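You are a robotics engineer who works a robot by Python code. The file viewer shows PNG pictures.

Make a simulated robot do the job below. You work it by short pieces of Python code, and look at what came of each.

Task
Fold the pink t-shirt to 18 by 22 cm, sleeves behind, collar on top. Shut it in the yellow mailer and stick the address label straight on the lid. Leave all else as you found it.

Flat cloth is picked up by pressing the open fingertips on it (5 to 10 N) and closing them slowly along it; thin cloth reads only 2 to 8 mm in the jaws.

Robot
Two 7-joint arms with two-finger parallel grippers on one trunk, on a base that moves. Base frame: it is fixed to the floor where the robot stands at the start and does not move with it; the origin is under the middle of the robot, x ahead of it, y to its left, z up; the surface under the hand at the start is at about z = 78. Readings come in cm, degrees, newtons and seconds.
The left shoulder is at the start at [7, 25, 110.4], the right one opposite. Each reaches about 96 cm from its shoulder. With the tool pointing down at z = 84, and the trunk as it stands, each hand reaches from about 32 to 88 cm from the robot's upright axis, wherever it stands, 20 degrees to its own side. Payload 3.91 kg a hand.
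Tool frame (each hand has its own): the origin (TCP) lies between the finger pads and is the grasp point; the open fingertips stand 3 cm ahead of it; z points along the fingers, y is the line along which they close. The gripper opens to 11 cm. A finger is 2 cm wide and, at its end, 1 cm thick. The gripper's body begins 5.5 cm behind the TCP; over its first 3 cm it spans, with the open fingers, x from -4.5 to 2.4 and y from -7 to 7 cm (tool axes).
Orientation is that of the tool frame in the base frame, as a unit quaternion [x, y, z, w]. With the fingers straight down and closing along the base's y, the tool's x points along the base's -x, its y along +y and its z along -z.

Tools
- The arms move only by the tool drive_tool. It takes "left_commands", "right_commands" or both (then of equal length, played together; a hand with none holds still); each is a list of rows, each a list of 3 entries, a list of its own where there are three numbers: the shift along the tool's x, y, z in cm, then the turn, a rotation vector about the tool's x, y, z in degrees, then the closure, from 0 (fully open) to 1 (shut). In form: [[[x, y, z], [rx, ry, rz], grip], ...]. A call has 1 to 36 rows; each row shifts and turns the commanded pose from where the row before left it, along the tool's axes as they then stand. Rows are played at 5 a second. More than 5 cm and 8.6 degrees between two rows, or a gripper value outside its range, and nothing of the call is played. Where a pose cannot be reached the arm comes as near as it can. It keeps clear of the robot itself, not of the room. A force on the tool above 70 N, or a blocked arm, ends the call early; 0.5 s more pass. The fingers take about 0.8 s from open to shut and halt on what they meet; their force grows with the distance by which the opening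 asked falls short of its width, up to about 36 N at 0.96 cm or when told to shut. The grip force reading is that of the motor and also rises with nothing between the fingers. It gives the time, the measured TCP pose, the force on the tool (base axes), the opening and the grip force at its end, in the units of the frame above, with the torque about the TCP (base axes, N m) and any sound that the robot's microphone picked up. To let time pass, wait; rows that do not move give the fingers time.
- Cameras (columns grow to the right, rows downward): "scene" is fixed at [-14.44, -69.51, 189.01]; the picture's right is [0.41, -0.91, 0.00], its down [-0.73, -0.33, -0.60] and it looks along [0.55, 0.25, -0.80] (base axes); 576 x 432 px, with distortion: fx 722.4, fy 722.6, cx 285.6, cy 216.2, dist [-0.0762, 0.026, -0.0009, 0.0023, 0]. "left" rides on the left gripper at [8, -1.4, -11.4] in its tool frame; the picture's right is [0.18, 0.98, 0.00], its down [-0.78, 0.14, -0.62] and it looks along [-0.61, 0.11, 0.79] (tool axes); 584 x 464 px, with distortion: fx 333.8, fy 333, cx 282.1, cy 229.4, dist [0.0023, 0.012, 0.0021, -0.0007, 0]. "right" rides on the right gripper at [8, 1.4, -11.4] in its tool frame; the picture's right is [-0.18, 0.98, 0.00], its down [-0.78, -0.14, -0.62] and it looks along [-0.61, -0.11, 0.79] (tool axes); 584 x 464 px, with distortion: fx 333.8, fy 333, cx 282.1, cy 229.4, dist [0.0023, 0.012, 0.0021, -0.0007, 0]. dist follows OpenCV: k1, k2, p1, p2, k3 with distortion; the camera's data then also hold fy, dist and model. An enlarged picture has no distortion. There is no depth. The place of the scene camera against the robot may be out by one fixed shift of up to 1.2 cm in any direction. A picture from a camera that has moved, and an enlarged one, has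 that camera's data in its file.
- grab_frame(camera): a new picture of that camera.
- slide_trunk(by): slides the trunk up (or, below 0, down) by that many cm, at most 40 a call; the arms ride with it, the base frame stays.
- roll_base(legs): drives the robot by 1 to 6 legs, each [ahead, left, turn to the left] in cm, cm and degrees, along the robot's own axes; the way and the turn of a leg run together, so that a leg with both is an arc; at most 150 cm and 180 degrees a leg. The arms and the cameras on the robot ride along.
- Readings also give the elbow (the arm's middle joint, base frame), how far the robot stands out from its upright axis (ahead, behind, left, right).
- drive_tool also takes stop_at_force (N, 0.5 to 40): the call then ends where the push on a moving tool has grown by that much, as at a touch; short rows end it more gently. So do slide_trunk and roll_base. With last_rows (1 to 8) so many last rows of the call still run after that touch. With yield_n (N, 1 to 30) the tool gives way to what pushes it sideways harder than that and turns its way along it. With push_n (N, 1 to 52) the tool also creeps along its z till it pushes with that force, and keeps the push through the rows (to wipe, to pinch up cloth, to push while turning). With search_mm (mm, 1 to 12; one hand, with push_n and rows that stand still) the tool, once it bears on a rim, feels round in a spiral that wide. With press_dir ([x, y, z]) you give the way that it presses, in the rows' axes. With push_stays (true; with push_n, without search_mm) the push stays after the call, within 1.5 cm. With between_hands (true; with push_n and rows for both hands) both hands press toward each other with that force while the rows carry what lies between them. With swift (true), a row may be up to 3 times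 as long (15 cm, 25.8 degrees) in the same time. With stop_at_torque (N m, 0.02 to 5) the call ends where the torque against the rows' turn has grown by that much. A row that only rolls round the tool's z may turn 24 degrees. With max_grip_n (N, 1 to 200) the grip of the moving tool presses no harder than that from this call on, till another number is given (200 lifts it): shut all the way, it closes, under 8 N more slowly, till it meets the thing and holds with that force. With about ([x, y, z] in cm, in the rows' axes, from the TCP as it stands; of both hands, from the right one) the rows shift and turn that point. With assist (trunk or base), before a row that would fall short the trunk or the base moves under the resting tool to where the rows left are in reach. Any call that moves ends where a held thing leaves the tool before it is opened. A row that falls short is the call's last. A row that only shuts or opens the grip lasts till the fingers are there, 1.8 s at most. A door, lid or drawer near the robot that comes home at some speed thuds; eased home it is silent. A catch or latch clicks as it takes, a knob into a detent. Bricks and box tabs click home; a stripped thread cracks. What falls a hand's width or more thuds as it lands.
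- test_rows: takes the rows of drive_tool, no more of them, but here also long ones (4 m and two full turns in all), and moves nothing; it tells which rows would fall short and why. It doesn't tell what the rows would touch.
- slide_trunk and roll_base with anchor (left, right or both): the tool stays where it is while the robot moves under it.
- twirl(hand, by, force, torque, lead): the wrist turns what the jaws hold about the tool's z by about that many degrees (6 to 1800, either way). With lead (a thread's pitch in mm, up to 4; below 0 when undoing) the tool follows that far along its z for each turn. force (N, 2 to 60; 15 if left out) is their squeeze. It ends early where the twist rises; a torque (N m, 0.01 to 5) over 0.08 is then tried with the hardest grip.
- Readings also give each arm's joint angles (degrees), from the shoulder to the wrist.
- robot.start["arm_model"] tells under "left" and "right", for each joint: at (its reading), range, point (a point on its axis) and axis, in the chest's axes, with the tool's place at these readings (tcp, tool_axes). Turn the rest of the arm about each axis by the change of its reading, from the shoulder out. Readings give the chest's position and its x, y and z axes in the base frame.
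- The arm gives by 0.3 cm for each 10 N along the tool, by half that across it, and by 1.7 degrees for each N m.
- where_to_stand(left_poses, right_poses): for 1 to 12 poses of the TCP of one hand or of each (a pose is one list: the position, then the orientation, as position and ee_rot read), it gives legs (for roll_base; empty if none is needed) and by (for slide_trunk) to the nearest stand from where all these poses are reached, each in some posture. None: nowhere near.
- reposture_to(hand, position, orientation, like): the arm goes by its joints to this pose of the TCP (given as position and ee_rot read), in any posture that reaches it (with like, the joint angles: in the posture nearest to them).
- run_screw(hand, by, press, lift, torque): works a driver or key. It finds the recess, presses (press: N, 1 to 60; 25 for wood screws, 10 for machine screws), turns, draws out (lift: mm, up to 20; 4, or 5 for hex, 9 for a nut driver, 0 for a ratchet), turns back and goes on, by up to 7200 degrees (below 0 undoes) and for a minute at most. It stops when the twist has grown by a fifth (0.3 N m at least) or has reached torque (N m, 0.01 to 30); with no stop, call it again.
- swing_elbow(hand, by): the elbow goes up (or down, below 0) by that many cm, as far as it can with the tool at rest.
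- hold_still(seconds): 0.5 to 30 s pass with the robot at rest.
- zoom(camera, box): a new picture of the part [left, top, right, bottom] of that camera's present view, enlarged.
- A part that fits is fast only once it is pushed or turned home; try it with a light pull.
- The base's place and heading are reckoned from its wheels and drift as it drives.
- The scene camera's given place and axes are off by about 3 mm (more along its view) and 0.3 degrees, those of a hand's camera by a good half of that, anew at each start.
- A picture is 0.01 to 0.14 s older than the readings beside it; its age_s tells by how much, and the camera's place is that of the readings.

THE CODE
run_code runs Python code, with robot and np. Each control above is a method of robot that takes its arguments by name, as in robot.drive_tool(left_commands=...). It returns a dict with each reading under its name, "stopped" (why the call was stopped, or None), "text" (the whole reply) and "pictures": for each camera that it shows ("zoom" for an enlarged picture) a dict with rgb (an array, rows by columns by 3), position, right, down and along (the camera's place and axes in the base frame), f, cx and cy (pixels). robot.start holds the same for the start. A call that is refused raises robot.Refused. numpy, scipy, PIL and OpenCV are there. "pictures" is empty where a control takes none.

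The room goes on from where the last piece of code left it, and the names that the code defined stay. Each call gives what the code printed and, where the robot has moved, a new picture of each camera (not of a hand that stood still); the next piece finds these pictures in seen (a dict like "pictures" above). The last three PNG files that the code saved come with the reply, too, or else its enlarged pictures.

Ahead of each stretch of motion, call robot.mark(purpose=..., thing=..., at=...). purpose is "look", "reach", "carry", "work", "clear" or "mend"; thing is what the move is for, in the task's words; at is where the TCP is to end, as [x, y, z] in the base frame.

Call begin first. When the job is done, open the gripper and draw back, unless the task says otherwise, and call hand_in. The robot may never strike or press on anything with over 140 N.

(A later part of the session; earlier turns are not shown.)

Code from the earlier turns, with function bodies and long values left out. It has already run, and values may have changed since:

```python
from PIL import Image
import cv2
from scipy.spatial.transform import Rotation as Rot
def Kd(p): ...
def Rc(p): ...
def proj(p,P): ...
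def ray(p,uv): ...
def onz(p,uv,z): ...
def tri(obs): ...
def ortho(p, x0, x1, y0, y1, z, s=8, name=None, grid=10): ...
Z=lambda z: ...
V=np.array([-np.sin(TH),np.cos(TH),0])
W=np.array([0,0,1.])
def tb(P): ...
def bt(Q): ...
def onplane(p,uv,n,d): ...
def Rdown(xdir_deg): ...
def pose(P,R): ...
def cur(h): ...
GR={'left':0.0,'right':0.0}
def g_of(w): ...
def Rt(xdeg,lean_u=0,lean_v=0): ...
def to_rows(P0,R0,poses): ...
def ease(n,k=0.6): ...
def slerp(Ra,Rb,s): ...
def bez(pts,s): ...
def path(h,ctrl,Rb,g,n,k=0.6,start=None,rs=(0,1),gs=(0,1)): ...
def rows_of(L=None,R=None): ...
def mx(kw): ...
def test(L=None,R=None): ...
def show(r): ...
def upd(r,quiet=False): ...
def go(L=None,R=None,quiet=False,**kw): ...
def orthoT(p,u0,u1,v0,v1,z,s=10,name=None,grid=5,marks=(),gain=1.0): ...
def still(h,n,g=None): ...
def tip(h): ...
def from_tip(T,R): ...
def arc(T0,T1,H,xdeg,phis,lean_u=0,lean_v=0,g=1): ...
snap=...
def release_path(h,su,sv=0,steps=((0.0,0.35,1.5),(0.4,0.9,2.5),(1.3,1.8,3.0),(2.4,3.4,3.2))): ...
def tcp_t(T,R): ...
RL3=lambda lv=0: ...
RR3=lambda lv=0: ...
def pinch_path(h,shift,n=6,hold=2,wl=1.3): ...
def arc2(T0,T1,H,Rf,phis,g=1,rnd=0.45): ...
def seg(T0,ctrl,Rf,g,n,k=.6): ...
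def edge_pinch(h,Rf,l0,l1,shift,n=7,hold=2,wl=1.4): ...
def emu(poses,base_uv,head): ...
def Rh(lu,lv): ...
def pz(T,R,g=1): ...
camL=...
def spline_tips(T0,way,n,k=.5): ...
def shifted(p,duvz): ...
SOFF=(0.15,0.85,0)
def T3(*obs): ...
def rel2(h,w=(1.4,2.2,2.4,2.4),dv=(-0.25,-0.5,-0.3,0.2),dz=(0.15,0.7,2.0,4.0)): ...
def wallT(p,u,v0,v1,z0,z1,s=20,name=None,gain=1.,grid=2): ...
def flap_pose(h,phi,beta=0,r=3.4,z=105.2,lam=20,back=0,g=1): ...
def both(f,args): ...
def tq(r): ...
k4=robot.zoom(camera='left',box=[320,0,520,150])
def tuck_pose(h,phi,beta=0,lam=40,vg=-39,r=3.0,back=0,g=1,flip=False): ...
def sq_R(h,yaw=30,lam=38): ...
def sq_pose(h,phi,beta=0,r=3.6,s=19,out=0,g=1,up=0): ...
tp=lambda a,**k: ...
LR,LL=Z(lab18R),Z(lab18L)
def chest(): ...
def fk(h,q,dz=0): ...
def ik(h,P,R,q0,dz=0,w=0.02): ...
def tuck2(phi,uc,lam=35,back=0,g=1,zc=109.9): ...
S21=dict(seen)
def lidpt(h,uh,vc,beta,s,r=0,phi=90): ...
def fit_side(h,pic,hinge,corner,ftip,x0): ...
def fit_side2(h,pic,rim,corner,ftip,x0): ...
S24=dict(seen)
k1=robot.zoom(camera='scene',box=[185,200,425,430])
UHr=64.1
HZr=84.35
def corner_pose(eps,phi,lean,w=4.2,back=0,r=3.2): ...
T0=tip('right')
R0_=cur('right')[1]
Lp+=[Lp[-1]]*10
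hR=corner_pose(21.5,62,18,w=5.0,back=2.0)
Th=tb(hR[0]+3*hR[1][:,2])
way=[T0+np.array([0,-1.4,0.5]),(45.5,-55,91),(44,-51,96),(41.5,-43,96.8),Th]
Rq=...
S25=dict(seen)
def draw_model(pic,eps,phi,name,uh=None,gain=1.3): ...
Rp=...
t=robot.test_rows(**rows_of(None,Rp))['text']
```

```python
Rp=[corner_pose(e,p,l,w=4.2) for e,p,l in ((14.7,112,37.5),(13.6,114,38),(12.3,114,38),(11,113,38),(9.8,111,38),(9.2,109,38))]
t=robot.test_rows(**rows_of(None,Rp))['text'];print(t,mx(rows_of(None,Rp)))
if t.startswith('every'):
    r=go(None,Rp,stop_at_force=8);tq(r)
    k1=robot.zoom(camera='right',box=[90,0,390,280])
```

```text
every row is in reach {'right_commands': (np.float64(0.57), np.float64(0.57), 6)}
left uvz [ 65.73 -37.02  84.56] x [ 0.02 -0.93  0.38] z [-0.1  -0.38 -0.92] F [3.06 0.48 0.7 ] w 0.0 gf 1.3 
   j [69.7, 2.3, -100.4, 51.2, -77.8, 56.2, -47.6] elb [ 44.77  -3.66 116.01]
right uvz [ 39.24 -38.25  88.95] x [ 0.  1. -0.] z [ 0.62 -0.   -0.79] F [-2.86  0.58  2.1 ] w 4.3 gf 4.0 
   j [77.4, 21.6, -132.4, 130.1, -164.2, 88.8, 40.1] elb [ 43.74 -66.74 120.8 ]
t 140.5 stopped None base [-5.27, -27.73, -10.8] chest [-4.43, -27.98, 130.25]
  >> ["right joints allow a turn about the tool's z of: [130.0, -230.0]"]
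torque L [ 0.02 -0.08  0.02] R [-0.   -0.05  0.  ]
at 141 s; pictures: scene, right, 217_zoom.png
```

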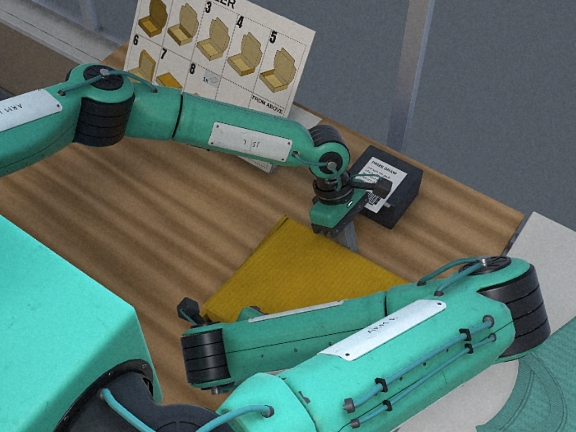

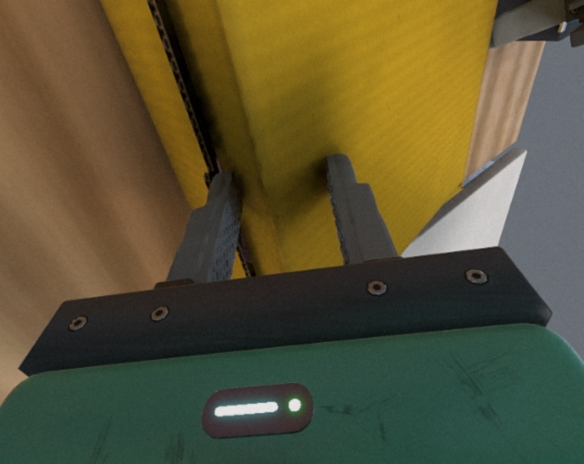

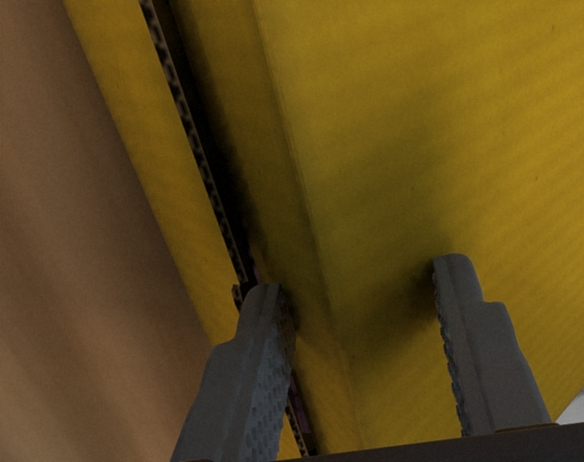

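```python
P_,R_=cur('right');P2=tb(P_+3*R_[:,2]+2.15*R_[:,1]);print(P2,tb(R_[:,1]))
def upper_pose(P2,lean,w):
    R=Rt(90,-lean);return pz(np.array(P2)-w/2*tb(R[:,1]),R,g_of(w))
Rp=[upper_pose(P2+np.array([du,0,dz]),l,w) for du,dz,l,w in ((0,0,33,4.2),(0,0,27,4.2),(-.05,-.1,21,4.9),(-.1,-.3,17,5.7),(-.15,-.6,15,6.4))]
Rq=[upper_pose(P2+np.array([du,0,dz]),15,6.4) for du,dz in ((-.2,-1.1),(-.25,-1.6),(-.3,-2.1),(-.33,-2.6),(-.35,-3.0),(-.36,-3.3),(-.36,-3.6),(-.36,-3.8),(-.36,-4.0))]
t=robot.test_rows(**rows_of(None,Rp+Rq))['text'];print(t,mx(rows_of(None,Rp+Rq)))
if t.startswith('every'):
    robot.mark(purpose='work',thing="yellow mailer, press the lid home",at=[float(a) for a in Rq[-3][0]])
    r=go(None,Rp+Rq,stop_at_force=9);tq(r)
    P_,R_=cur('right');print(tb(P_+3*R_[:,2]+r['right_width']/2*R_[:,1]))
```

```text
[ 42.79 -38.25  87.92] [ 0.79 -0.    0.62]
every row is in reach {'right_commands': (np.float64(0.5), np.float64(6.0), 14)}
left uvz [ 65.62 -37.09  84.56] x [ 0.02 -0.93  0.37] z [-0.1  -0.37 -0.92] F [-0.51  0.01  0.5 ] w 0.0 gf 2.0 
   j [69.7, 2.2, -100.7, 51.3, -78.2, 56.0, -47.2] elb [ 44.78  -3.75 116.13]
right uvz [ 38.61 -38.27  86.13] x [-0.  1. -0.] z [ 0.27 -0.   -0.96] F [ 0.86 -0.24  7.3 ] w 6.5 gf 1.1 
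   j [79.6, 25.3, -127.9, 124.4, -140.6, 69.5, 27.3] elb [ 43.26 -68.98 122.5 ]
t 143.6 stopped None base [-5.28, -27.73, -10.8] chest [-4.47, -27.99, 130.34]
  >> ["right joints allow a turn about the tool's z of: [200.0, -220.0]"]
torque L [ 0.03 -0.07  0.04] R [-0.01 -0.3   0.02]
[ 42.54 -38.26  84.1 ]
at 144 s; pictures: scene, right
```

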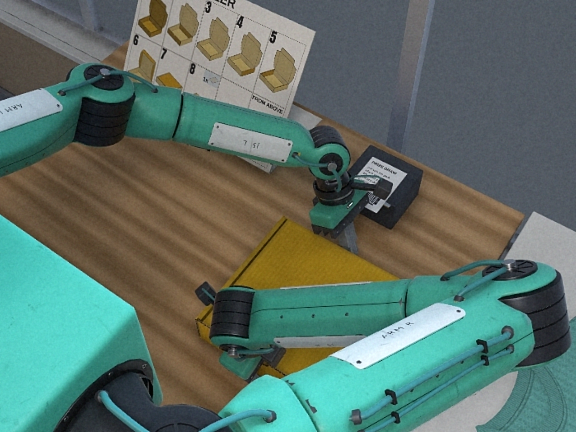

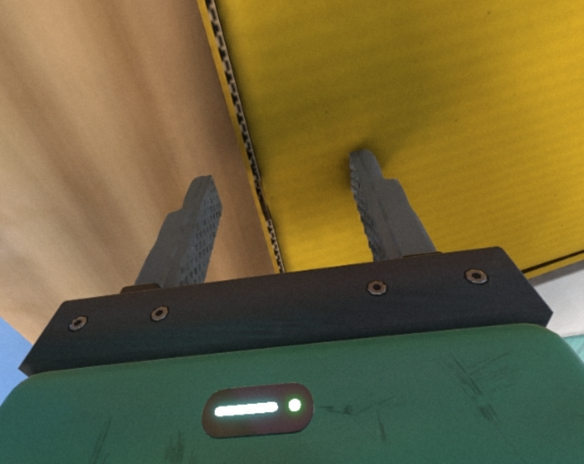

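```python
S26=dict(seen)
print('FR corner (left cam)',T3((S24['left'],(122,187)),(LL,(527,112))),T3((S25['left'],(62,168)),(LL,(527,112))),T3((S25['left'],(62,168)),(S24['left'],(122,187))))
print('FL corner (left cam)',T3((LL,(353,326)),(S21['left'],(233,55))),T3((LL,(353,326)),(Z(k4),(55,309))))
print('rail',onplane(camL,[(55,246),(0,312),(498,301),(540,370)],np.array([1,0,0]),2.4))
RLb=lambda th:Rt(270,-(90-th))
def lab_pose(T,th,w,back=0):
    R=RLb(th);return (from_tip(T,R)-back*R[:,2],R,g_of(w))
hL=lab_pose((75.3,-34.85,84.0),45,3.4,back=4);Th=tb(hL[0]+3*hL[1][:,2])
TL=tip('left');RL0=cur('left')[1]
Lp=[pz(T,slerp(RL0,hL[1],np.clip((s-.25)/.7,0,1)),1+(hL[2]-1)*np.clip((s-.5)/.4,0,1)) for s,T in spline_tips(TL,[(66,-37.5,84),(67.3,-36.3,87.3),(70,-35.2,88.2),Th],15,.5)]
TR=tip('right');RR0=cur('right')[1];RP=Rt(90,0,-20)
Rp=[pz(T,slerp(RR0,RP,np.clip((s-.15)/.8,0,1)),GR['right']+(1-GR['right'])*np.clip((s-.3)/.5,0,1)) for s,T in spline_tips(TR,[TR+np.array([-.2,0,2]),(40.5,-41,91),(45,-50,94),(50,-58,94)],15,.6)]
t=robot.test_rows(**rows_of(Lp,Rp))['text'];print(t,mx(rows_of(Lp,Rp)))
print('body low corner',np.array([tb(p[0]-5.5*p[1][:,2]+7*p[1][:,1]+2.4*p[1][:,0]) for p in Lp]).T.round(1))
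```

```text
FR corner (left cam) (array([ 73.36, -38.14,  85.27]), array([0.07, 0.07])) (array([ 73.34, -38.1 ,  85.35]), array([0.07, 0.07])) (array([ 73.43, -38.12,  85.3 ]), array([0.02, 0.02]))
FL corner (left cam) (array([ 73.37, -30.56,  84.99]), array([0.04, 0.04])) (array([ 73.01, -30.33,  85.8 ]), array([0.19, 0.19]))
rail [[ 2.4  -5.61 -5.69]
 [ 2.4  -5.61 -7.49]
 [ 2.4   5.24 -5.67]
 [ 2.4   5.14 -7.56]]
every row is in reach {'left_commands': (np.float64(1.05), np.float64(6.74), 15), 'right_commands': (np.float64(2.91), np.float64(2.83), 15)}
body low corner [[ 59.4  59.5  59.7  60.   59.8  59.1  58.7  58.4  58.7  59.2  59.7  60.1  60.6  61.1  61.5]
 [-37.  -36.8 -36.6 -36.3 -36.3 -36.5 -36.7 -36.8 -36.8 -36.8 -37.  -37.1 -37.2 -37.3 -37.2]
 [ 91.7  92.2  92.9  93.6  94.2  94.5  94.5  94.1  93.5  92.7  91.7  90.5  89.2  88.3  87.9]]
at 144 s; pictures: scene
```

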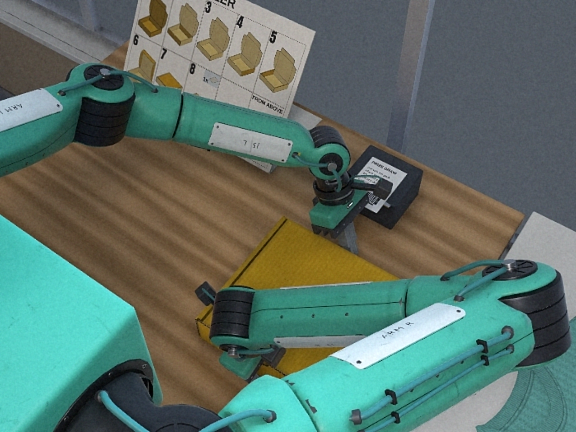

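```python
THL=35
hL=lab_pose((75.2,-34.3,85.3),THL,3.0,back=3.8);Th=tb(hL[0]+3*hL[1][:,2]);print(Th)
Lp=[pz(T,slerp(RL0,hL[1],np.clip((s-.22)/.76,0,1)),1+(hL[2]-1)*np.clip((s-.5)/.4,0,1)) for s,T in spline_tips(TL,[(66,-37.5,84),(67.3,-36.3,87.5),(70,-34.9,88.8),Th],17,.5)]
Rp=[pz(T,slerp(RR0,RP,np.clip((s-.15)/.8,0,1)),GR['right']+(1-GR['right'])*np.clip((s-.3)/.5,0,1)) for s,T in spline_tips(TR,[TR+np.array([-.2,0,2]),(40.5,-41,91),(45,-50,94),(50,-58,94)],17,.6)]
Lq=Lp+[lab_pose(T,THL,0) for T in((75.2,-34.3,85.3),(72,-34.3,93),(55,-37,95),(47,-38,92),(47,-38,85.6))]
t=robot.test_rows(**rows_of(Lq,Rp+[Rp[-1]]*5))['text'];print(t,mx(rows_of(Lp,Rp)))
print('body low corner',np.array([tb(p[0]-5.5*p[1][:,2]+6*p[1][:,1]+2.4*p[1][:,0]) for p in Lp]).T.round(1))
if t.startswith('every'):
    robot.mark(purpose='reach',thing="address label",at=[float(a) for a in lab_pose((75.2,-34.3,85.3),THL,3)[0]])
    r=go(Lp,Rp);tq(r)
```

```text
[ 72.09 -34.3   87.48]
every row is in reach {'left_commands': (np.float64(0.89), np.float64(6.4), 17), 'right_commands': (np.float64(2.57), np.float64(2.5), 17)}
body low corner [[ 60.3  60.5  60.7  60.9  60.7  60.1  59.6  59.1  58.8  58.9  59.2  59.6  60.   60.5  60.9  61.3  61.7]
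 [-37.  -36.9 -36.7 -36.5 -36.4 -36.5 -36.7 -36.8 -36.9 -36.8 -36.8 -36.7 -36.7 -36.7 -36.7 -36.7 -36.7]
 [ 91.5  92.   92.5  93.2  93.7  94.   94.2  94.2  93.9  93.5  92.9  92.2  91.2  90.2  89.   88.   87.4]]
left uvz [ 69.63 -34.37  89.19] x [-0.   -1.   -0.01] z [ 0.82 -0.   -0.57] F [0.18 0.14 0.1 ] w 2.83 gf 0.1 
   j [80.8, -1.1, -127.0, 75.5, -156.3, 62.4, 28.3] elb [ 46.57  -5.75 123.02]
right uvz [ 49.96 -59.06  96.44] x [0.01 0.94 0.35] z [-0.    0.35 -0.94] F [ 0.06 -0.29  0.1 ] w 1.15 gf 1.0 
   j [92.8, 65.0, -119.0, 111.2, -81.7, 51.1, -51.1] elb [ 25.73 -88.78 130.51]
t 147.6 stopped None base [-5.28, -27.73, -10.8] chest [-4.48, -28.14, 130.54]
  >> ["left joints allow a turn about the tool's z of: [210.0, -150.0]", "right joints allow a turn about the tool's z of: [230.0, -120.0]"]
torque L [-0.02  0.04 -0.02] R [0.02 0.   0.01]
at 148 s; pictures: scene, right, left
```

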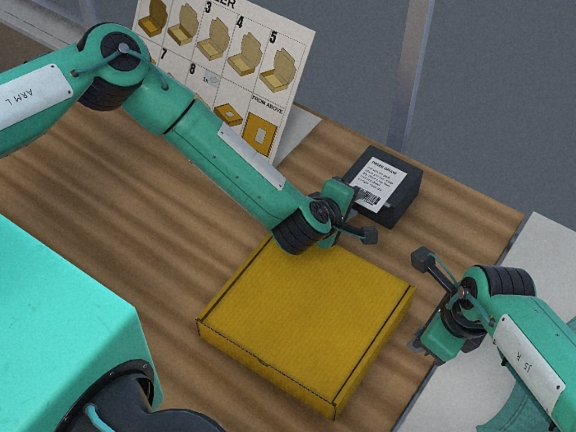

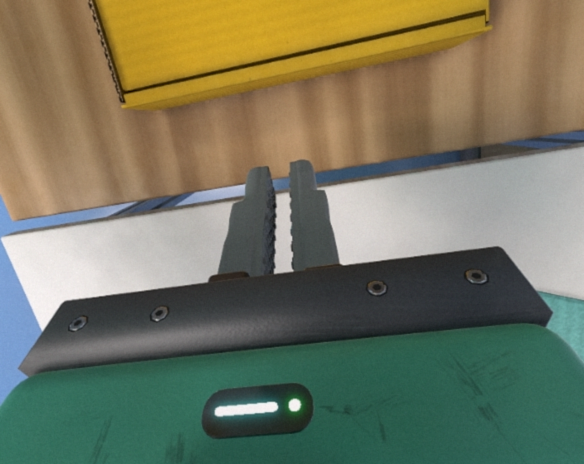

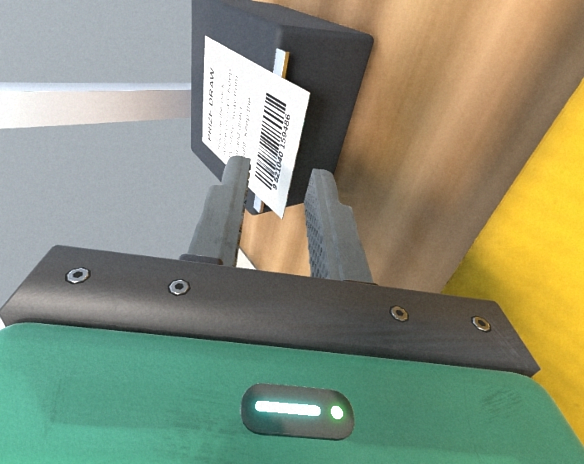

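```python
S27=dict(seen)
k1=robot.zoom(camera='left',box=[170,0,430,230]);k2=robot.zoom(camera='scene',box=[185,225,425,425])
pl=seen['left']
print('FR',T3((pl,(309,92)),(S24['left'],(122,187)),(LL,(527,112))))
print('FL',T3((pl,(282,219)),(LL,(353,326))))
print('BR',T3((pl,(205,36)),(Z(k4),(440,188))),'BL',T3((pl,(203,140)),(LL,(3,34))))
print('bar R front',T3((pl,(288,52)),(LL,(483,17)),(S24['left'],(55,150))),'bar L',T3((pl,(259,210)),(LL,(249,301))))
print('printer foot',tb(onz(pl,[(373,39)],78.2)),tb(onz(LL,[(219,407)],78.2)))
```

```text
FR (array([ 73.33, -38.06,  85.58]), array([0.12, 0.14, 0.14]))
FL (array([ 73.28, -30.39,  85.66]), array([0.07, 0.07]))
BR (array([ 84.09, -37.94,  85.92]), array([0.13, 0.13])) BL (array([ 84.61, -30.44,  85.64]), array([0.06, 0.06]))
bar R front (array([ 75.74, -39.25,  85.46]), array([0.08, 0.06, 0.11])) bar L (array([ 75.85, -29.23,  85.5 ]), array([0.13, 0.13]))
printer foot [[ 76.85 -39.93  78.2 ]] [[ 76.59 -28.39  78.2 ]]
at 148 s; pictures: 227_zoom.png, 228_zoom.png
```

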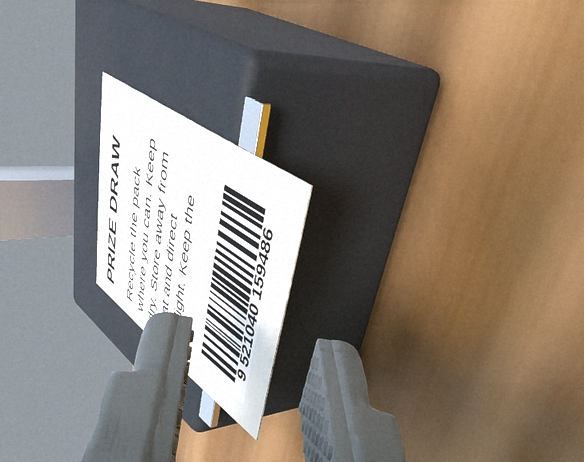

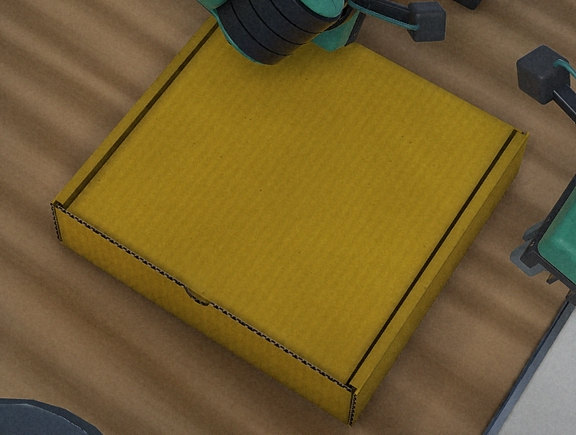

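```python
TG=np.array([75.1,-34.22,85.68])
Lp=[lab_pose(TG,THL,2.9,back=3.8*(1-s)) for s in ease(6)]+[lab_pose(TG,THL,w) for w in (2.2,1.5,0,0,0,0)]
r=go(Lp,None,max_grip_n=15);tq(r)
k1=robot.zoom(camera='left',box=[170,0,430,260])
```

```text
left uvz [ 72.95 -34.22  88.22] x [ 0. -1.  0.] z [ 0.84  0.   -0.55] F [ 3.49  0.36 18.  ] w 0.02 gf 27.9 
   j [78.5, -2.5, -126.9, 67.3, -157.7, 57.9, 27.4] elb [ 46.23  -6.61 121.51]
right uvz [ 49.93 -59.11  96.48] x [0.01 0.94 0.34] z [-0.    0.34 -0.94] F [-0.04 -0.31 -0.2 ] w 0.0 gf 28.2 
   j [92.8, 64.9, -119.1, 111.1, -82.0, 51.2, -51.0] elb [ 25.73 -88.78 130.51]
t 151.4 stopped None base [-5.27, -27.73, -10.8] chest [-4.66, -28.1, 130.54]
  >> ["left joints allow a turn about the tool's z of: [210.0, -150.0]"]
torque L [ 0.01 -0.78 -0.09] R [ 0.04 -0.   -0.01]
at 151 s; pictures: scene, right, left, 230_zoom.png
```

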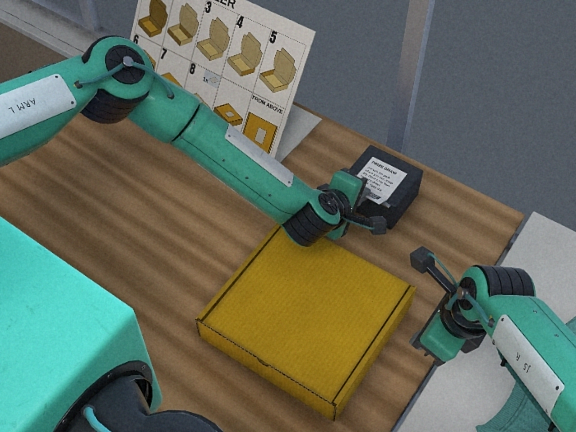

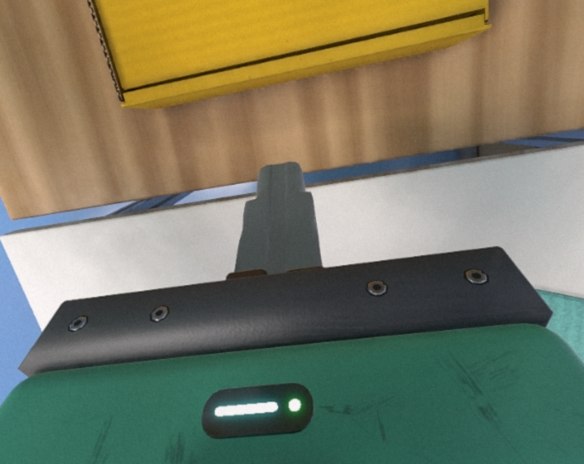

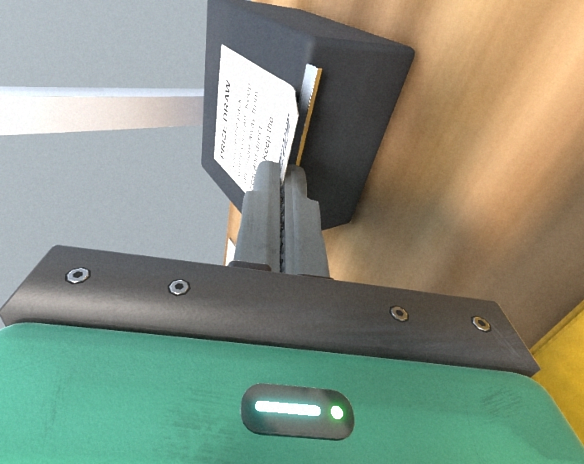

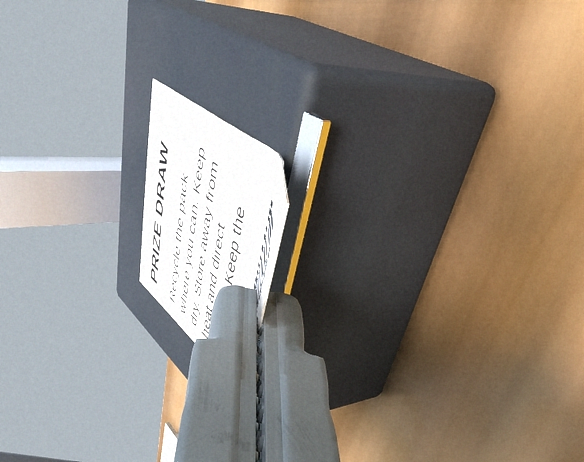

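```python
S28=dict(seen)
robot.mark(purpose='carry',thing="address label, off the printer to the lid",at=[float(a) for a in lab_pose((76,-34.2,93),THL,0)[0]])
P_,R_=cur('left')
r=go([(P_+bt((0.05,0,0.7)),R_,1),(P_+bt((0.15,0,1.5)),R_,1)],None);tq(r)
T0=tip('left');print(T0)
if np.linalg.norm(r['left_force'])<8:
    Lp=[lab_pose(T0+np.array([a,0,b]),THL,0) for a,b in((.12,.5),(.25,1),(.4,1.5),(.55,2),(.7,2.5),(.85,3),(1,3.5),(1.1,4),(1.2,4.5),(1.2,5),(1.2,5.5),(1.1,6))]
    r=go(Lp,None,stop_at_force=6);tq(r)
k1=robot.zoom(camera='scene',box=[320,130,440,240])
```

```text
left uvz [ 72.76 -34.11  88.91] x [ 0.   -1.    0.01] z [ 0.82 -0.   -0.57] F [0.1  0.02 0.1 ] w 0.02 gf 27.4 
   j [79.7, -1.7, -126.1, 69.0, -155.6, 57.8, 26.0] elb [ 46.46  -6.18 122.2 ]
right uvz [ 49.95 -59.11  96.57] x [0.01 0.94 0.34] z [-0.    0.34 -0.94] F [-0.16 -0.23  0.1 ] w 0.0 gf 28.1 
   j [93.0, 65.0, -119.0, 111.3, -81.9, 51.3, -51.0] elb [ 25.65 -88.88 130.49]
t 152.3 stopped None base [-5.29, -27.73, -10.8] chest [-4.54, -28.13, 130.52]
  >> ["left joints allow a turn about the tool's z of: [210.0, -160.0]"]
torque L [ 0.01  0.02 -0.01] R [0. 0. 0.]
[ 75.22 -34.12  87.19]
left uvz [ 74.01 -34.14  94.86] x [ 0. -1. -0.] z [ 0.82  0.01 -0.58] F [0.29 0.06 0.1 ] w 0.02 gf 27.0 
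   j [85.4, 0.1, -123.5, 73.4, -150.5, 59.3, 21.3] elb [ 47.13  -4.92 126.32]
right uvz [ 50.02 -59.1   96.5 ] x [0.01 0.94 0.34] z [-0.    0.34 -0.94] F [0.29 0.06 0.2 ] w 0.0 gf 28.0 
   j [92.9, 65.0, -119.0, 111.2, -81.9, 51.3, -51.0] elb [ 25.74 -88.78 130.49]
t 155.2 stopped None base [-5.28, -27.73, -10.8] chest [-4.46, -28.14, 130.53]
  >> ["left joints allow a turn about the tool's z of: [210.0, -170.0]"]
torque L [ 0.    0.04 -0.01] R [-0.03  0.05  0.01]
at 155 s; pictures: scene, left, 234_zoom.png
```

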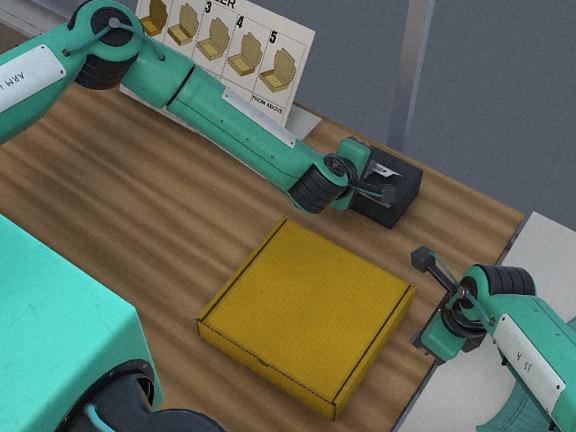

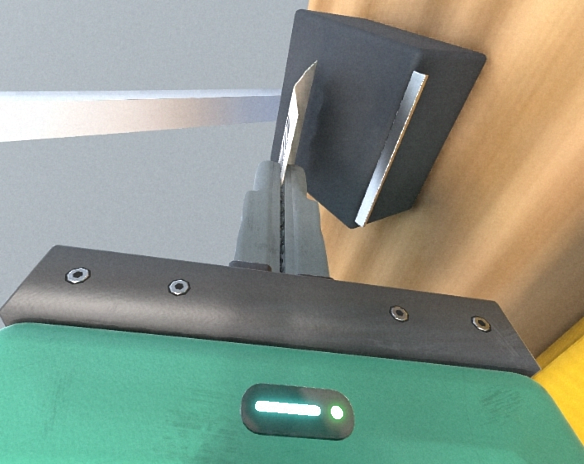

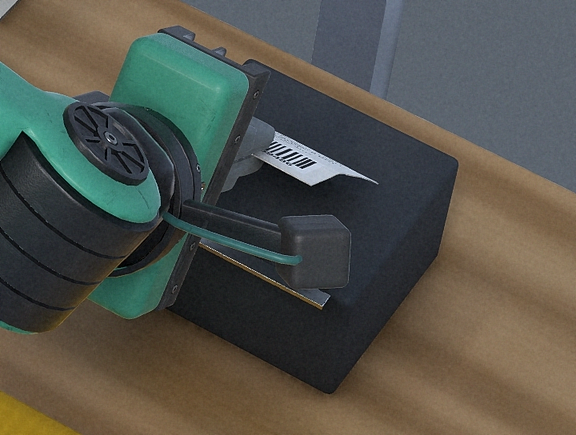

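```python
S29=dict(seen)
k2=robot.zoom(camera='left',box=[235,45,365,195])
print('tip',tip('left'))
print('scene right edge',tb(onplane(shifted(Z(k1),SOFF),[(311,185),(341,175),(360,179),(378,183)],V,-37.95)))
print('left far corner',tb(onplane(seen['left'],[(317,62)],V,-37.95)),T3((seen['left'],(317,62)),(shifted(Z(k1),SOFF),(378,183))))
k3=robot.zoom(camera='scene',box=[185,205,425,425])
```

```text
tip [ 76.46 -34.13  93.13]
scene right edge [[ 75.13 -37.95  93.6 ]
 [ 78.33 -37.95  91.2 ]
 [ 80.7  -37.95  88.64]
 [ 83.05 -37.95  86.09]]
left far corner [[ 82.37 -37.95  87.07]] (array([ 82.42, -38.07,  86.95]), array([0.15, 0.15]))
at 155 s; pictures: 236_zoom.png, 237_zoom.png
```

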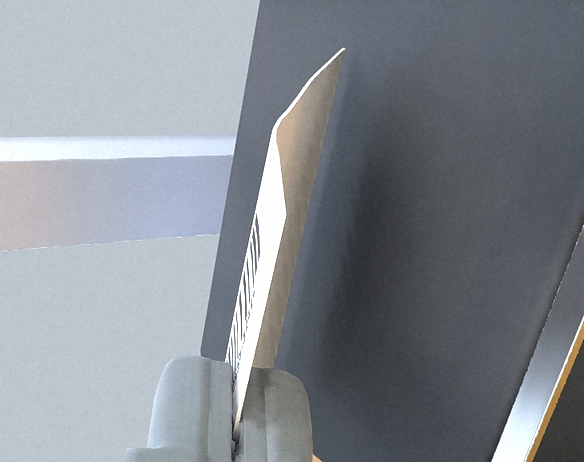

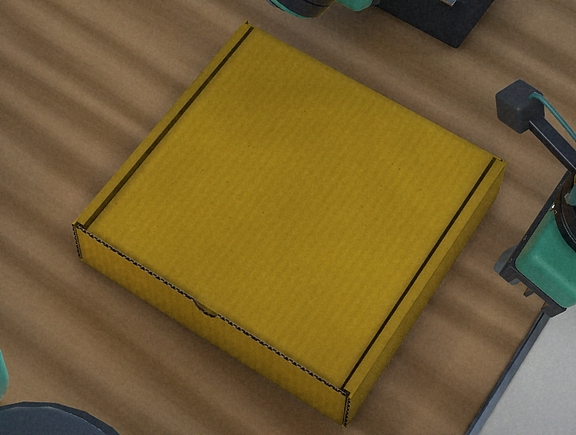

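```python
K=shifted(Z(k3),SOFF)
Q=tb(onz(K,[(86,228),(252,28),(343,388),(494,159),(77,225),(347,393)],84.4));print(Q)
yaw=[np.degrees(np.arctan2(*(Q[1]-Q[0])[1::-1])),np.degrees(np.arctan2(*(Q[3]-Q[2])[1::-1])),np.degrees(np.arctan2(*(Q[4]-Q[5])[1::-1]))-90];print(yaw,Q[:4].mean(0))
print('right cam',tb(onz(seen['right'],[(122,93),(486,13)],84.4)))
LC=Q[:4].mean(0);YAW=float(np.mean(yaw))
def lab_pose2(T,th,w,yaw=0,back=0):
    R=Rot.from_rotvec(np.radians(yaw)*W).as_matrix()@RLb(th);return (from_tip(T,R)-back*R[:,2],R,g_of(w))
TH1=np.array([LC[0]+5.45-5.95,LC[1],84.5+6.15+2.0]);print(TH1)
T0=tip('left')
Lp=[lab_pose2(T,THL,0,YAW*s) for s,T in spline_tips(T0,[(73,-34.4,95.3),(62,-36.3,96),(53,-37.6,94.6),TH1],14,.9)]
t=robot.test_rows(**rows_of(Lp,None))['text'];print(t,mx(rows_of(Lp,None)))
if t.startswith('every'):
    robot.mark(purpose='carry',thing="address label, onto the lid",at=[float(a) for a in lab_pose2((LC[0]-3.5,LC[1],85.6),THL,0)[0]])
    r=go(Lp,None);tq(r)
    k1=robot.zoom(camera='scene',box=[250,240,380,350]);k2=robot.zoom(camera='left',box=[235,35,375,195])
```

```text
[[ 38.32 -25.81  84.4 ]
 [ 63.38 -25.2   84.4 ]
 [ 38.83 -50.97  84.4 ]
 [ 63.77 -50.42  84.4 ]
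 [ 38.11 -25.02  84.4 ]
 [ 38.66 -51.44  84.4 ]]
[np.float64(1.399468577173882), np.float64(1.2536366265371706), np.float64(1.1942665514546036)] [ 51.07 -38.1   84.4 ]
right cam [[ 38.72 -51.42  84.4 ]
 [ 63.88 -51.16  84.4 ]]
[ 50.57 -38.1   92.65]
every row is in reach {'left_commands': (np.float64(3.04), np.float64(0.33), 14)}
left uvz [ 48.07 -38.09  94.38] x [ 0.02 -1.   -0.  ] z [ 0.82  0.02 -0.57] F [ 0.35 -0.24  0.3 ] w 0.02 gf 26.5 
   j [83.3, -6.9, -124.7, 106.3, -152.7, 94.7, 42.0] elb [ 46.41  -9.76 124.49]
right uvz [ 50.03 -59.1   96.51] x [0.01 0.94 0.34] z [-0.    0.34 -0.94] F [-0.04 -0.31  0.1 ] w 0.0 gf 27.6 
   j [93.3, 65.1, -118.9, 111.3, -81.7, 51.7, -50.9] elb [ 25.63 -88.9  130.31]
t 158.5 stopped None base [-5.28, -27.73, -10.8] chest [-4.54, -28.15, 130.17]
  >> ["left joints allow a turn about the tool's z of: [230.0, -140.0]"]
torque L [0.03 0.07 0.04] R [0.02 0.   0.  ]
at 158 s; pictures: scene, left, 240_zoom.png, 241_zoom.png
```

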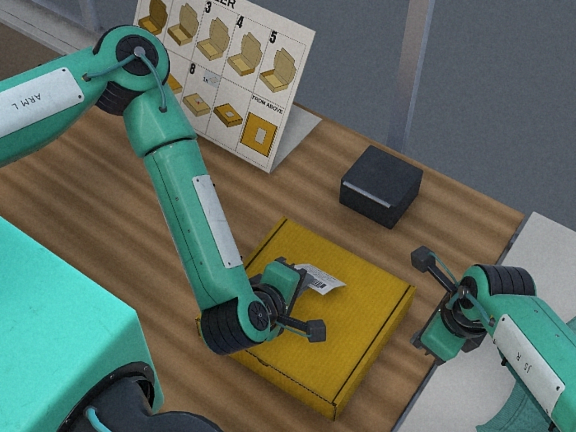

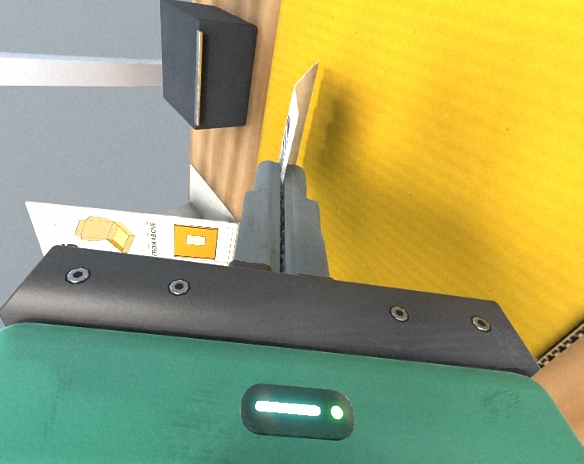

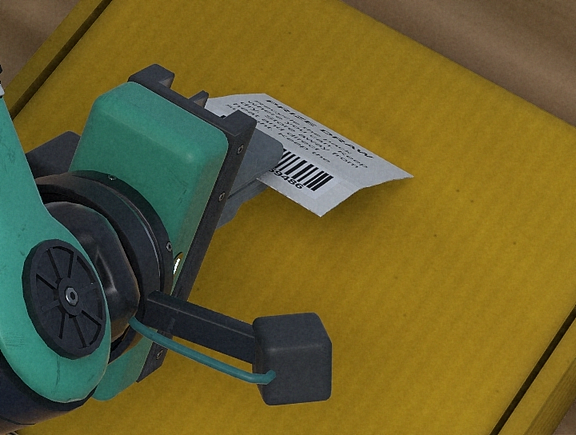

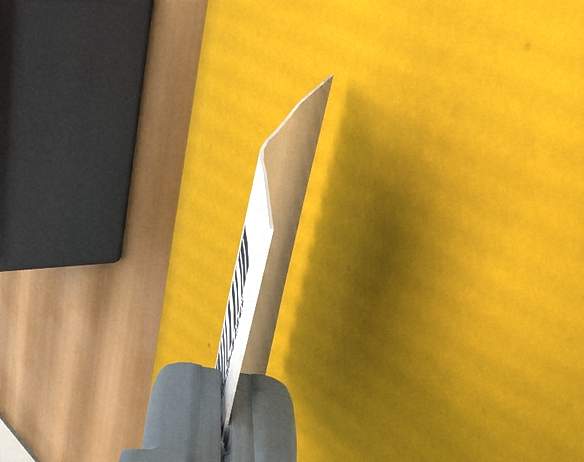

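```python
S30=dict(seen)
K1=shifted(Z(k1),SOFF)
X,e=T3((Z(k2),(332,75)),(K1,(413,177)));print('far right',X,e,'tip',tip('left'))
Fq=tb(onz(K1,[(264,94),(413,177)],X[2]));print(Fq,np.degrees(np.arctan2(*(Fq[0]-Fq[1])[1::-1]))-90,Fq.mean(0))
Fl=tb(onz(Z(k2),[(332,75),(269,370)],X[2]));print(Fl,np.degrees(np.arctan2(*(Fl[1]-Fl[0])[1::-1]))-90)
Hq=tb(onz(seen['left'],[(282,0),(259,160)],84.45));print('hinge',Hq,np.degrees(np.arctan2(*(Hq[1]-Hq[0])[1::-1]))-90)
print('near right',T3((Z(k2),(272,229)),(K1,(320,217))))
```

```text
far right [ 56.85 -41.88  86.15] [0.12 0.12] tip [ 50.52 -38.04  92.66]
[[ 56.71 -34.5   86.15]
 [ 56.84 -42.01  86.15]] 0.9961050158894267 [ 56.77 -38.25  86.15]
[[ 56.88 -41.76  86.15]
 [ 56.62 -34.55  86.15]] 2.0683916903129074
hinge [[ 64.21 -43.95  84.45]
 [ 63.87 -30.69  84.45]] 1.4859067231232643
near right (array([ 48.71, -42.14,  94.15]), array([0.08, 0.08]))
at 158 s; pictures: none, as the robot has not moved
```

```python
FE=np.array([56.8,84.5]);dvec=np.array([np.cos(np.radians(THL)),-np.sin(np.radians(THL))]);T0=tip('left')
def lay(a,up=0,R_=7.6):
    H=FE+R_*np.array([-np.cos(np.radians(a)),np.sin(np.radians(a))])+np.array([0,up]);T=H-1.46*dvec
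    return lab_pose2((T[0],-38.04+np.tan(np.radians(YAW))*(T[0]-50.52),T[1]),THL,0,YAW)
Lp=[lay(47.9,1.3),lay(47.9,.7),lay(47.5,.1)]+[lay(a) for a in (44,39.5,34.5,29,23.5,18,13,8.5,5.2,3.2,2.2)]
print(tb(Lp[-1][0]+3*Lp[-1][1][:,2]))
t=robot.test_rows(**rows_of(Lp,None))['text'];print(t,mx(rows_of(Lp,None)))
if t.startswith('every'):
    r=go(Lp,None,stop_at_force=5);tq(r);print(tip('left'))
    k1=robot.zoom(camera='scene',box=[250,245,380,355]);k2=robot.zoom(camera='left',box=[200,30,400,210])
```

```text
[ 48.01 -38.1   85.63]
every row is in reach {'left_commands': (np.float64(0.73), np.float64(0.34), 14)}
left uvz [ 45.56 -38.23  87.45] x [ 0.03 -1.    0.  ] z [ 0.82  0.02 -0.57] F [0.06 0.22 0.5 ] w 0.02 gf 26.4 
   j [75.3, -9.8, -130.3, 100.6, -157.8, 94.9, 46.2] elb [ 44.95 -11.66 119.  ]
right uvz [ 50.02 -59.1   96.5 ] x [0.01 0.94 0.34] z [-0.    0.34 -0.94] F [ 0.06 -0.29  0.3 ] w 0.0 gf 27.6 
   j [93.2, 65.0, -118.9, 111.3, -81.7, 51.7, -50.9] elb [ 25.63 -88.9  130.31]
t 162.1 stopped None base [-5.28, -27.73, -10.8] chest [-4.55, -28.16, 130.18]
  >> ["left joints allow a turn about the tool's z of: [230.0, -130.0]"]
torque L [-0.01  0.05 -0.03] R [0.03 0.02 0.  ]
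[ 48.02 -38.17  85.74]
at 162 s; pictures: scene, left, 245_zoom.png, 246_zoom.png
```

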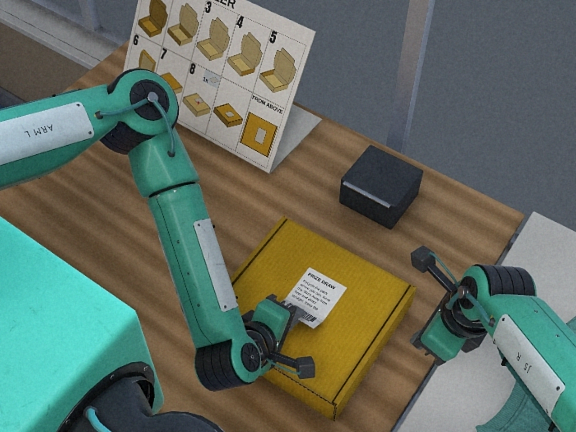

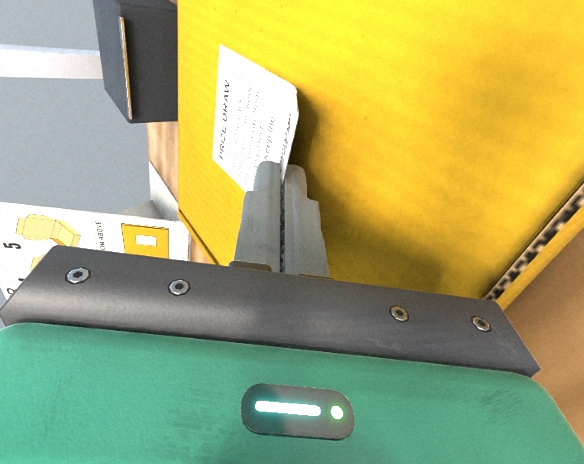

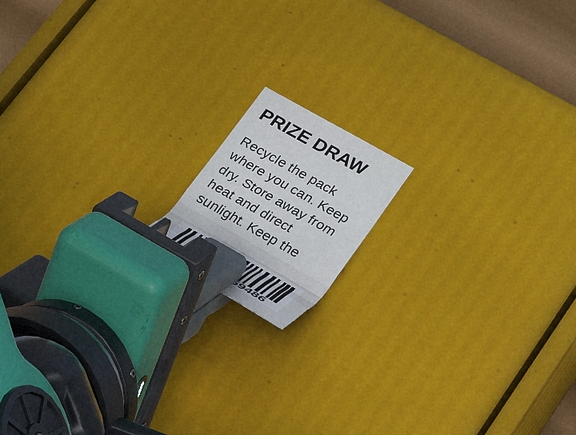

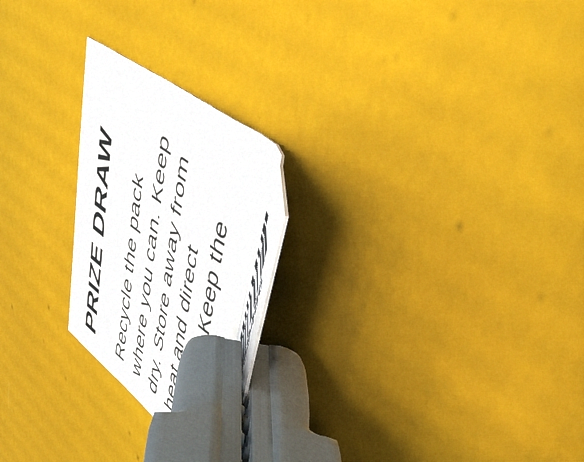

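```python
S31=dict(seen)
K1=shifted(Z(k1),SOFF);Fq=tb(onz(K1,[(265,87),(413,169),(323,297)],84.45));print(Fq)
a1=np.degrees(np.arctan2(*(Fq[0]-Fq[1])[1::-1]))-90;a2=np.degrees(np.arctan2(*(Fq[1]-Fq[2])[1::-1]));print(a1,a2,YAW)
if abs(a1-YAW)<2.5:
    RV=Rt(90+YAW);TR=tip('right');RR0=cur('right')[1];TP=np.array([54.8,-38.2,85.0])
    Rp=[pz(T,slerp(RR0,RV,min(1,s/.85))) for s,T in spline_tips(TR,[(53,-49,92.5),(54.7,-40.5,89.3),TP+np.array([0,0,1.2]),TP],12,.9)]
    t=robot.test_rows(**rows_of(None,Rp))['text'];print(t,mx(rows_of(None,Rp)))
    if t.startswith('every'):
        robot.mark(purpose='work',thing="address label, press it on",at=[float(a) for a in pz((54.8,-38.2,84.2),RV)[0]])
        r=go(None,Rp,quiet=True)
        r=go(None,still('right',6),push_n=8);print(tip('right'))
```

```text
[[ 57.12 -34.31  84.45]
 [ 57.29 -41.85  84.45]
 [ 49.87 -42.09  84.45]]
1.22503399031406 1.8293988441426443 1.2824572517218853
every row is in reach {'right_commands': (np.float64(3.29), np.float64(2.94), 12)}
left uvz [ 45.57 -38.21  87.46] x [ 0.03 -1.    0.  ] z [ 0.82  0.02 -0.57] F [ 0.36 -0.85  0.9 ] w 0.02 gf 27.0 
   j [74.9, -10.0, -130.6, 99.9, -158.0, 94.7, 46.2] elb [ 44.79 -11.81 119.19]
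right uvz [ 54.76 -38.06  87.2 ] x [-0.03  1.    0.  ] z [-0.  0. -1.] F [-0.22 -0.45  7.4 ] w 0.0 gf 27.6 
   j [85.5, 23.1, -121.5, 94.7, -98.2, 57.2, -16.3] elb [ 44.5  -67.4  126.61]
t 166.7 stopped None base [-5.28, -27.73, -10.8] chest [-4.53, -28.02, 130.54]
  >> ["right joints allow a turn about the tool's z of: [190.0, -150.0]"]
[ 54.76 -38.05  84.2 ]
at 167 s; pictures: scene, right
```

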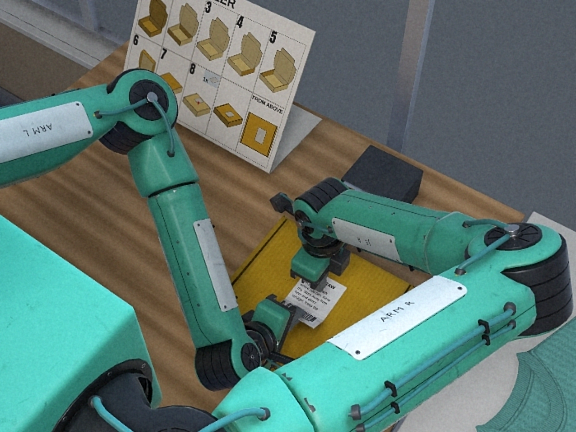

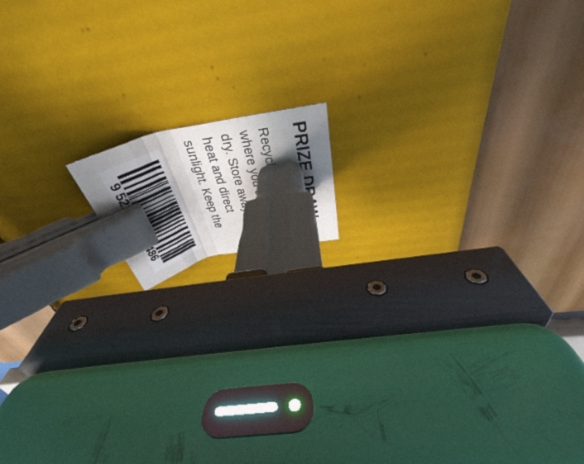

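```python
S32=dict(seen)
T0=tip('left');upv=np.array([np.sin(np.radians(THL)),0,np.cos(np.radians(THL))])
seq=[(0.3*upv,0.9),(0.5*upv+np.array([-.3,0,0]),1.4),(0.5*upv+np.array([-1.4,0,0.1]),1.4),(0.5*upv+np.array([-3,0,0.15]),1.4),(0.5*upv+np.array([-4.7,0,0.15]),1.4),(np.array([-5.7,0,.35]),0),(np.array([-6.4,0,0.1]),0),(np.array([-6.6,0,-.1]),0),(np.array([-6.6,0,-.2]),0)]
Lp=[lab_pose2(T0+d,THL,w,YAW) for d,w in seq]
t=robot.test_rows(**rows_of(Lp,None))['text'];print(t,mx(rows_of(Lp,None)))
if t.startswith('every'):
    robot.mark(purpose='clear',thing="address label, near end",at=[float(a) for a in Lp[-1][0]])
    r=go(Lp,None,quiet=True)
    robot.mark(purpose='work',thing="yellow mailer, steady it",at=[float(a) for a in Lp[-1][0]])
    r=go(still('left',5),None,push_n=8,press_dir=[float(a) for a in cur('left')[1].T@np.array([0,0,-1.])],push_stays=True);print(tip('left'))
    Image.fromarray(snap('right')['rgb']).save('a.png')
```

```text
every row is in reach {'left_commands': (np.float64(1.7), np.float64(0.45), 9)}
left uvz [ 38.95 -38.15  86.69] x [ 0.02 -1.   -0.  ] z [ 0.82  0.02 -0.57] F [0.21 1.06 8.3 ] w 0.0 gf 19.6 
   j [70.8, -13.0, -132.4, 103.9, -158.7, 102.5, 49.6] elb [ 43.41 -13.78 116.59]
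right uvz [ 54.72 -38.06  87.2 ] x [-0.03  1.    0.  ] z [-0.  0. -1.] F [-0.36 -0.27  7.  ] w 0.0 gf 27.7 
   j [85.5, 23.1, -121.5, 94.7, -98.1, 57.2, -16.4] elb [ 44.51 -67.41 126.61]
t 170.1 stopped None base [-5.28, -27.73, -10.8] chest [-4.61, -27.99, 130.56]
  >> ["left joints allow a turn about the tool's z of: [230.0, -120.0]"]
[ 41.41 -38.1   84.97]
at 170 s; pictures: scene, left, a.png
```

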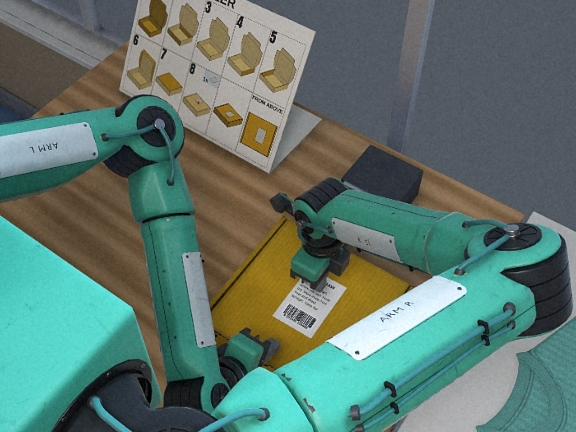

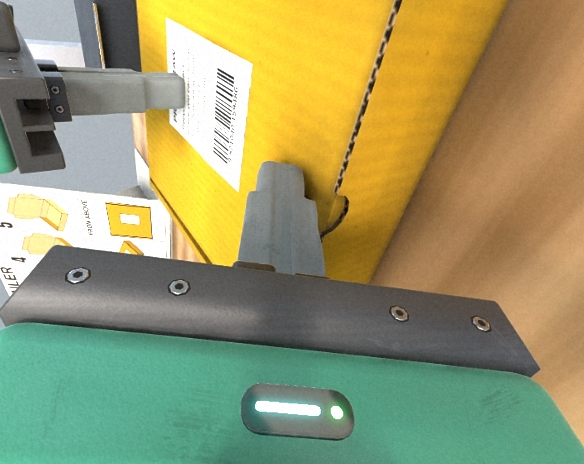

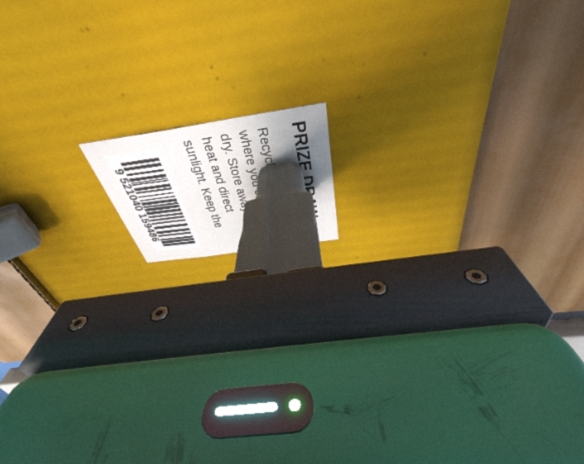

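```python
S33=dict(seen)
def rub(pts,step=1.3):
    P,R=cur('right');t0=tip('right');Q=np.array([t0[:2]]+pts,float);d=np.r_[0,np.cumsum(np.linalg.norm(np.diff(Q,axis=0),axis=1))]
    n=int(np.ceil(d[-1]/step));s=np.arange(1,n+1)/n*d[-1]
    return [(P+bt((np.interp(a,d,Q[:,0])-t0[0],np.interp(a,d,Q[:,1])-t0[1],0)),R,1) for a in s]
robot.mark(purpose='work',thing="address label, rub it down",at=[float(a) for a in bt((47.2,-38.2,87.2))])
r=go(None,rub([(51.0,-38.15)],1.0),push_n=6);print(tip('right'))
Image.fromarray(np.hstack([snap('left')['rgb'],S33['left']['rgb']])).save('a.png')
```

```text
left uvz [ 38.94 -38.15  86.68] x [ 0.02 -1.   -0.  ] z [ 0.82  0.02 -0.57] F [-0.2   1.08  8.1 ] w 0.0 gf 19.5 
   j [70.7, -13.1, -132.4, 104.0, -158.7, 102.7, 49.6] elb [ 43.34 -13.88 116.59]
right uvz [ 51.25 -38.11  87.18] x [-0.03  1.    0.  ] z [ 0.01  0.   -1.  ] F [ 4.5  -0.68  8.5 ] w 0.0 gf 27.9 
   j [85.6, 24.5, -122.6, 101.2, -102.9, 57.1, -9.7] elb [ 44.17 -68.39 126.7 ]
t 171.4 stopped None base [-5.27, -27.73, -10.8] chest [-4.52, -28.0, 130.58]
  >> ["right joints allow a turn about the tool's z of: [190.0, -160.0]"]
[ 51.27 -38.1   84.18]
at 171 s; pictures: scene, right, a.png
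```

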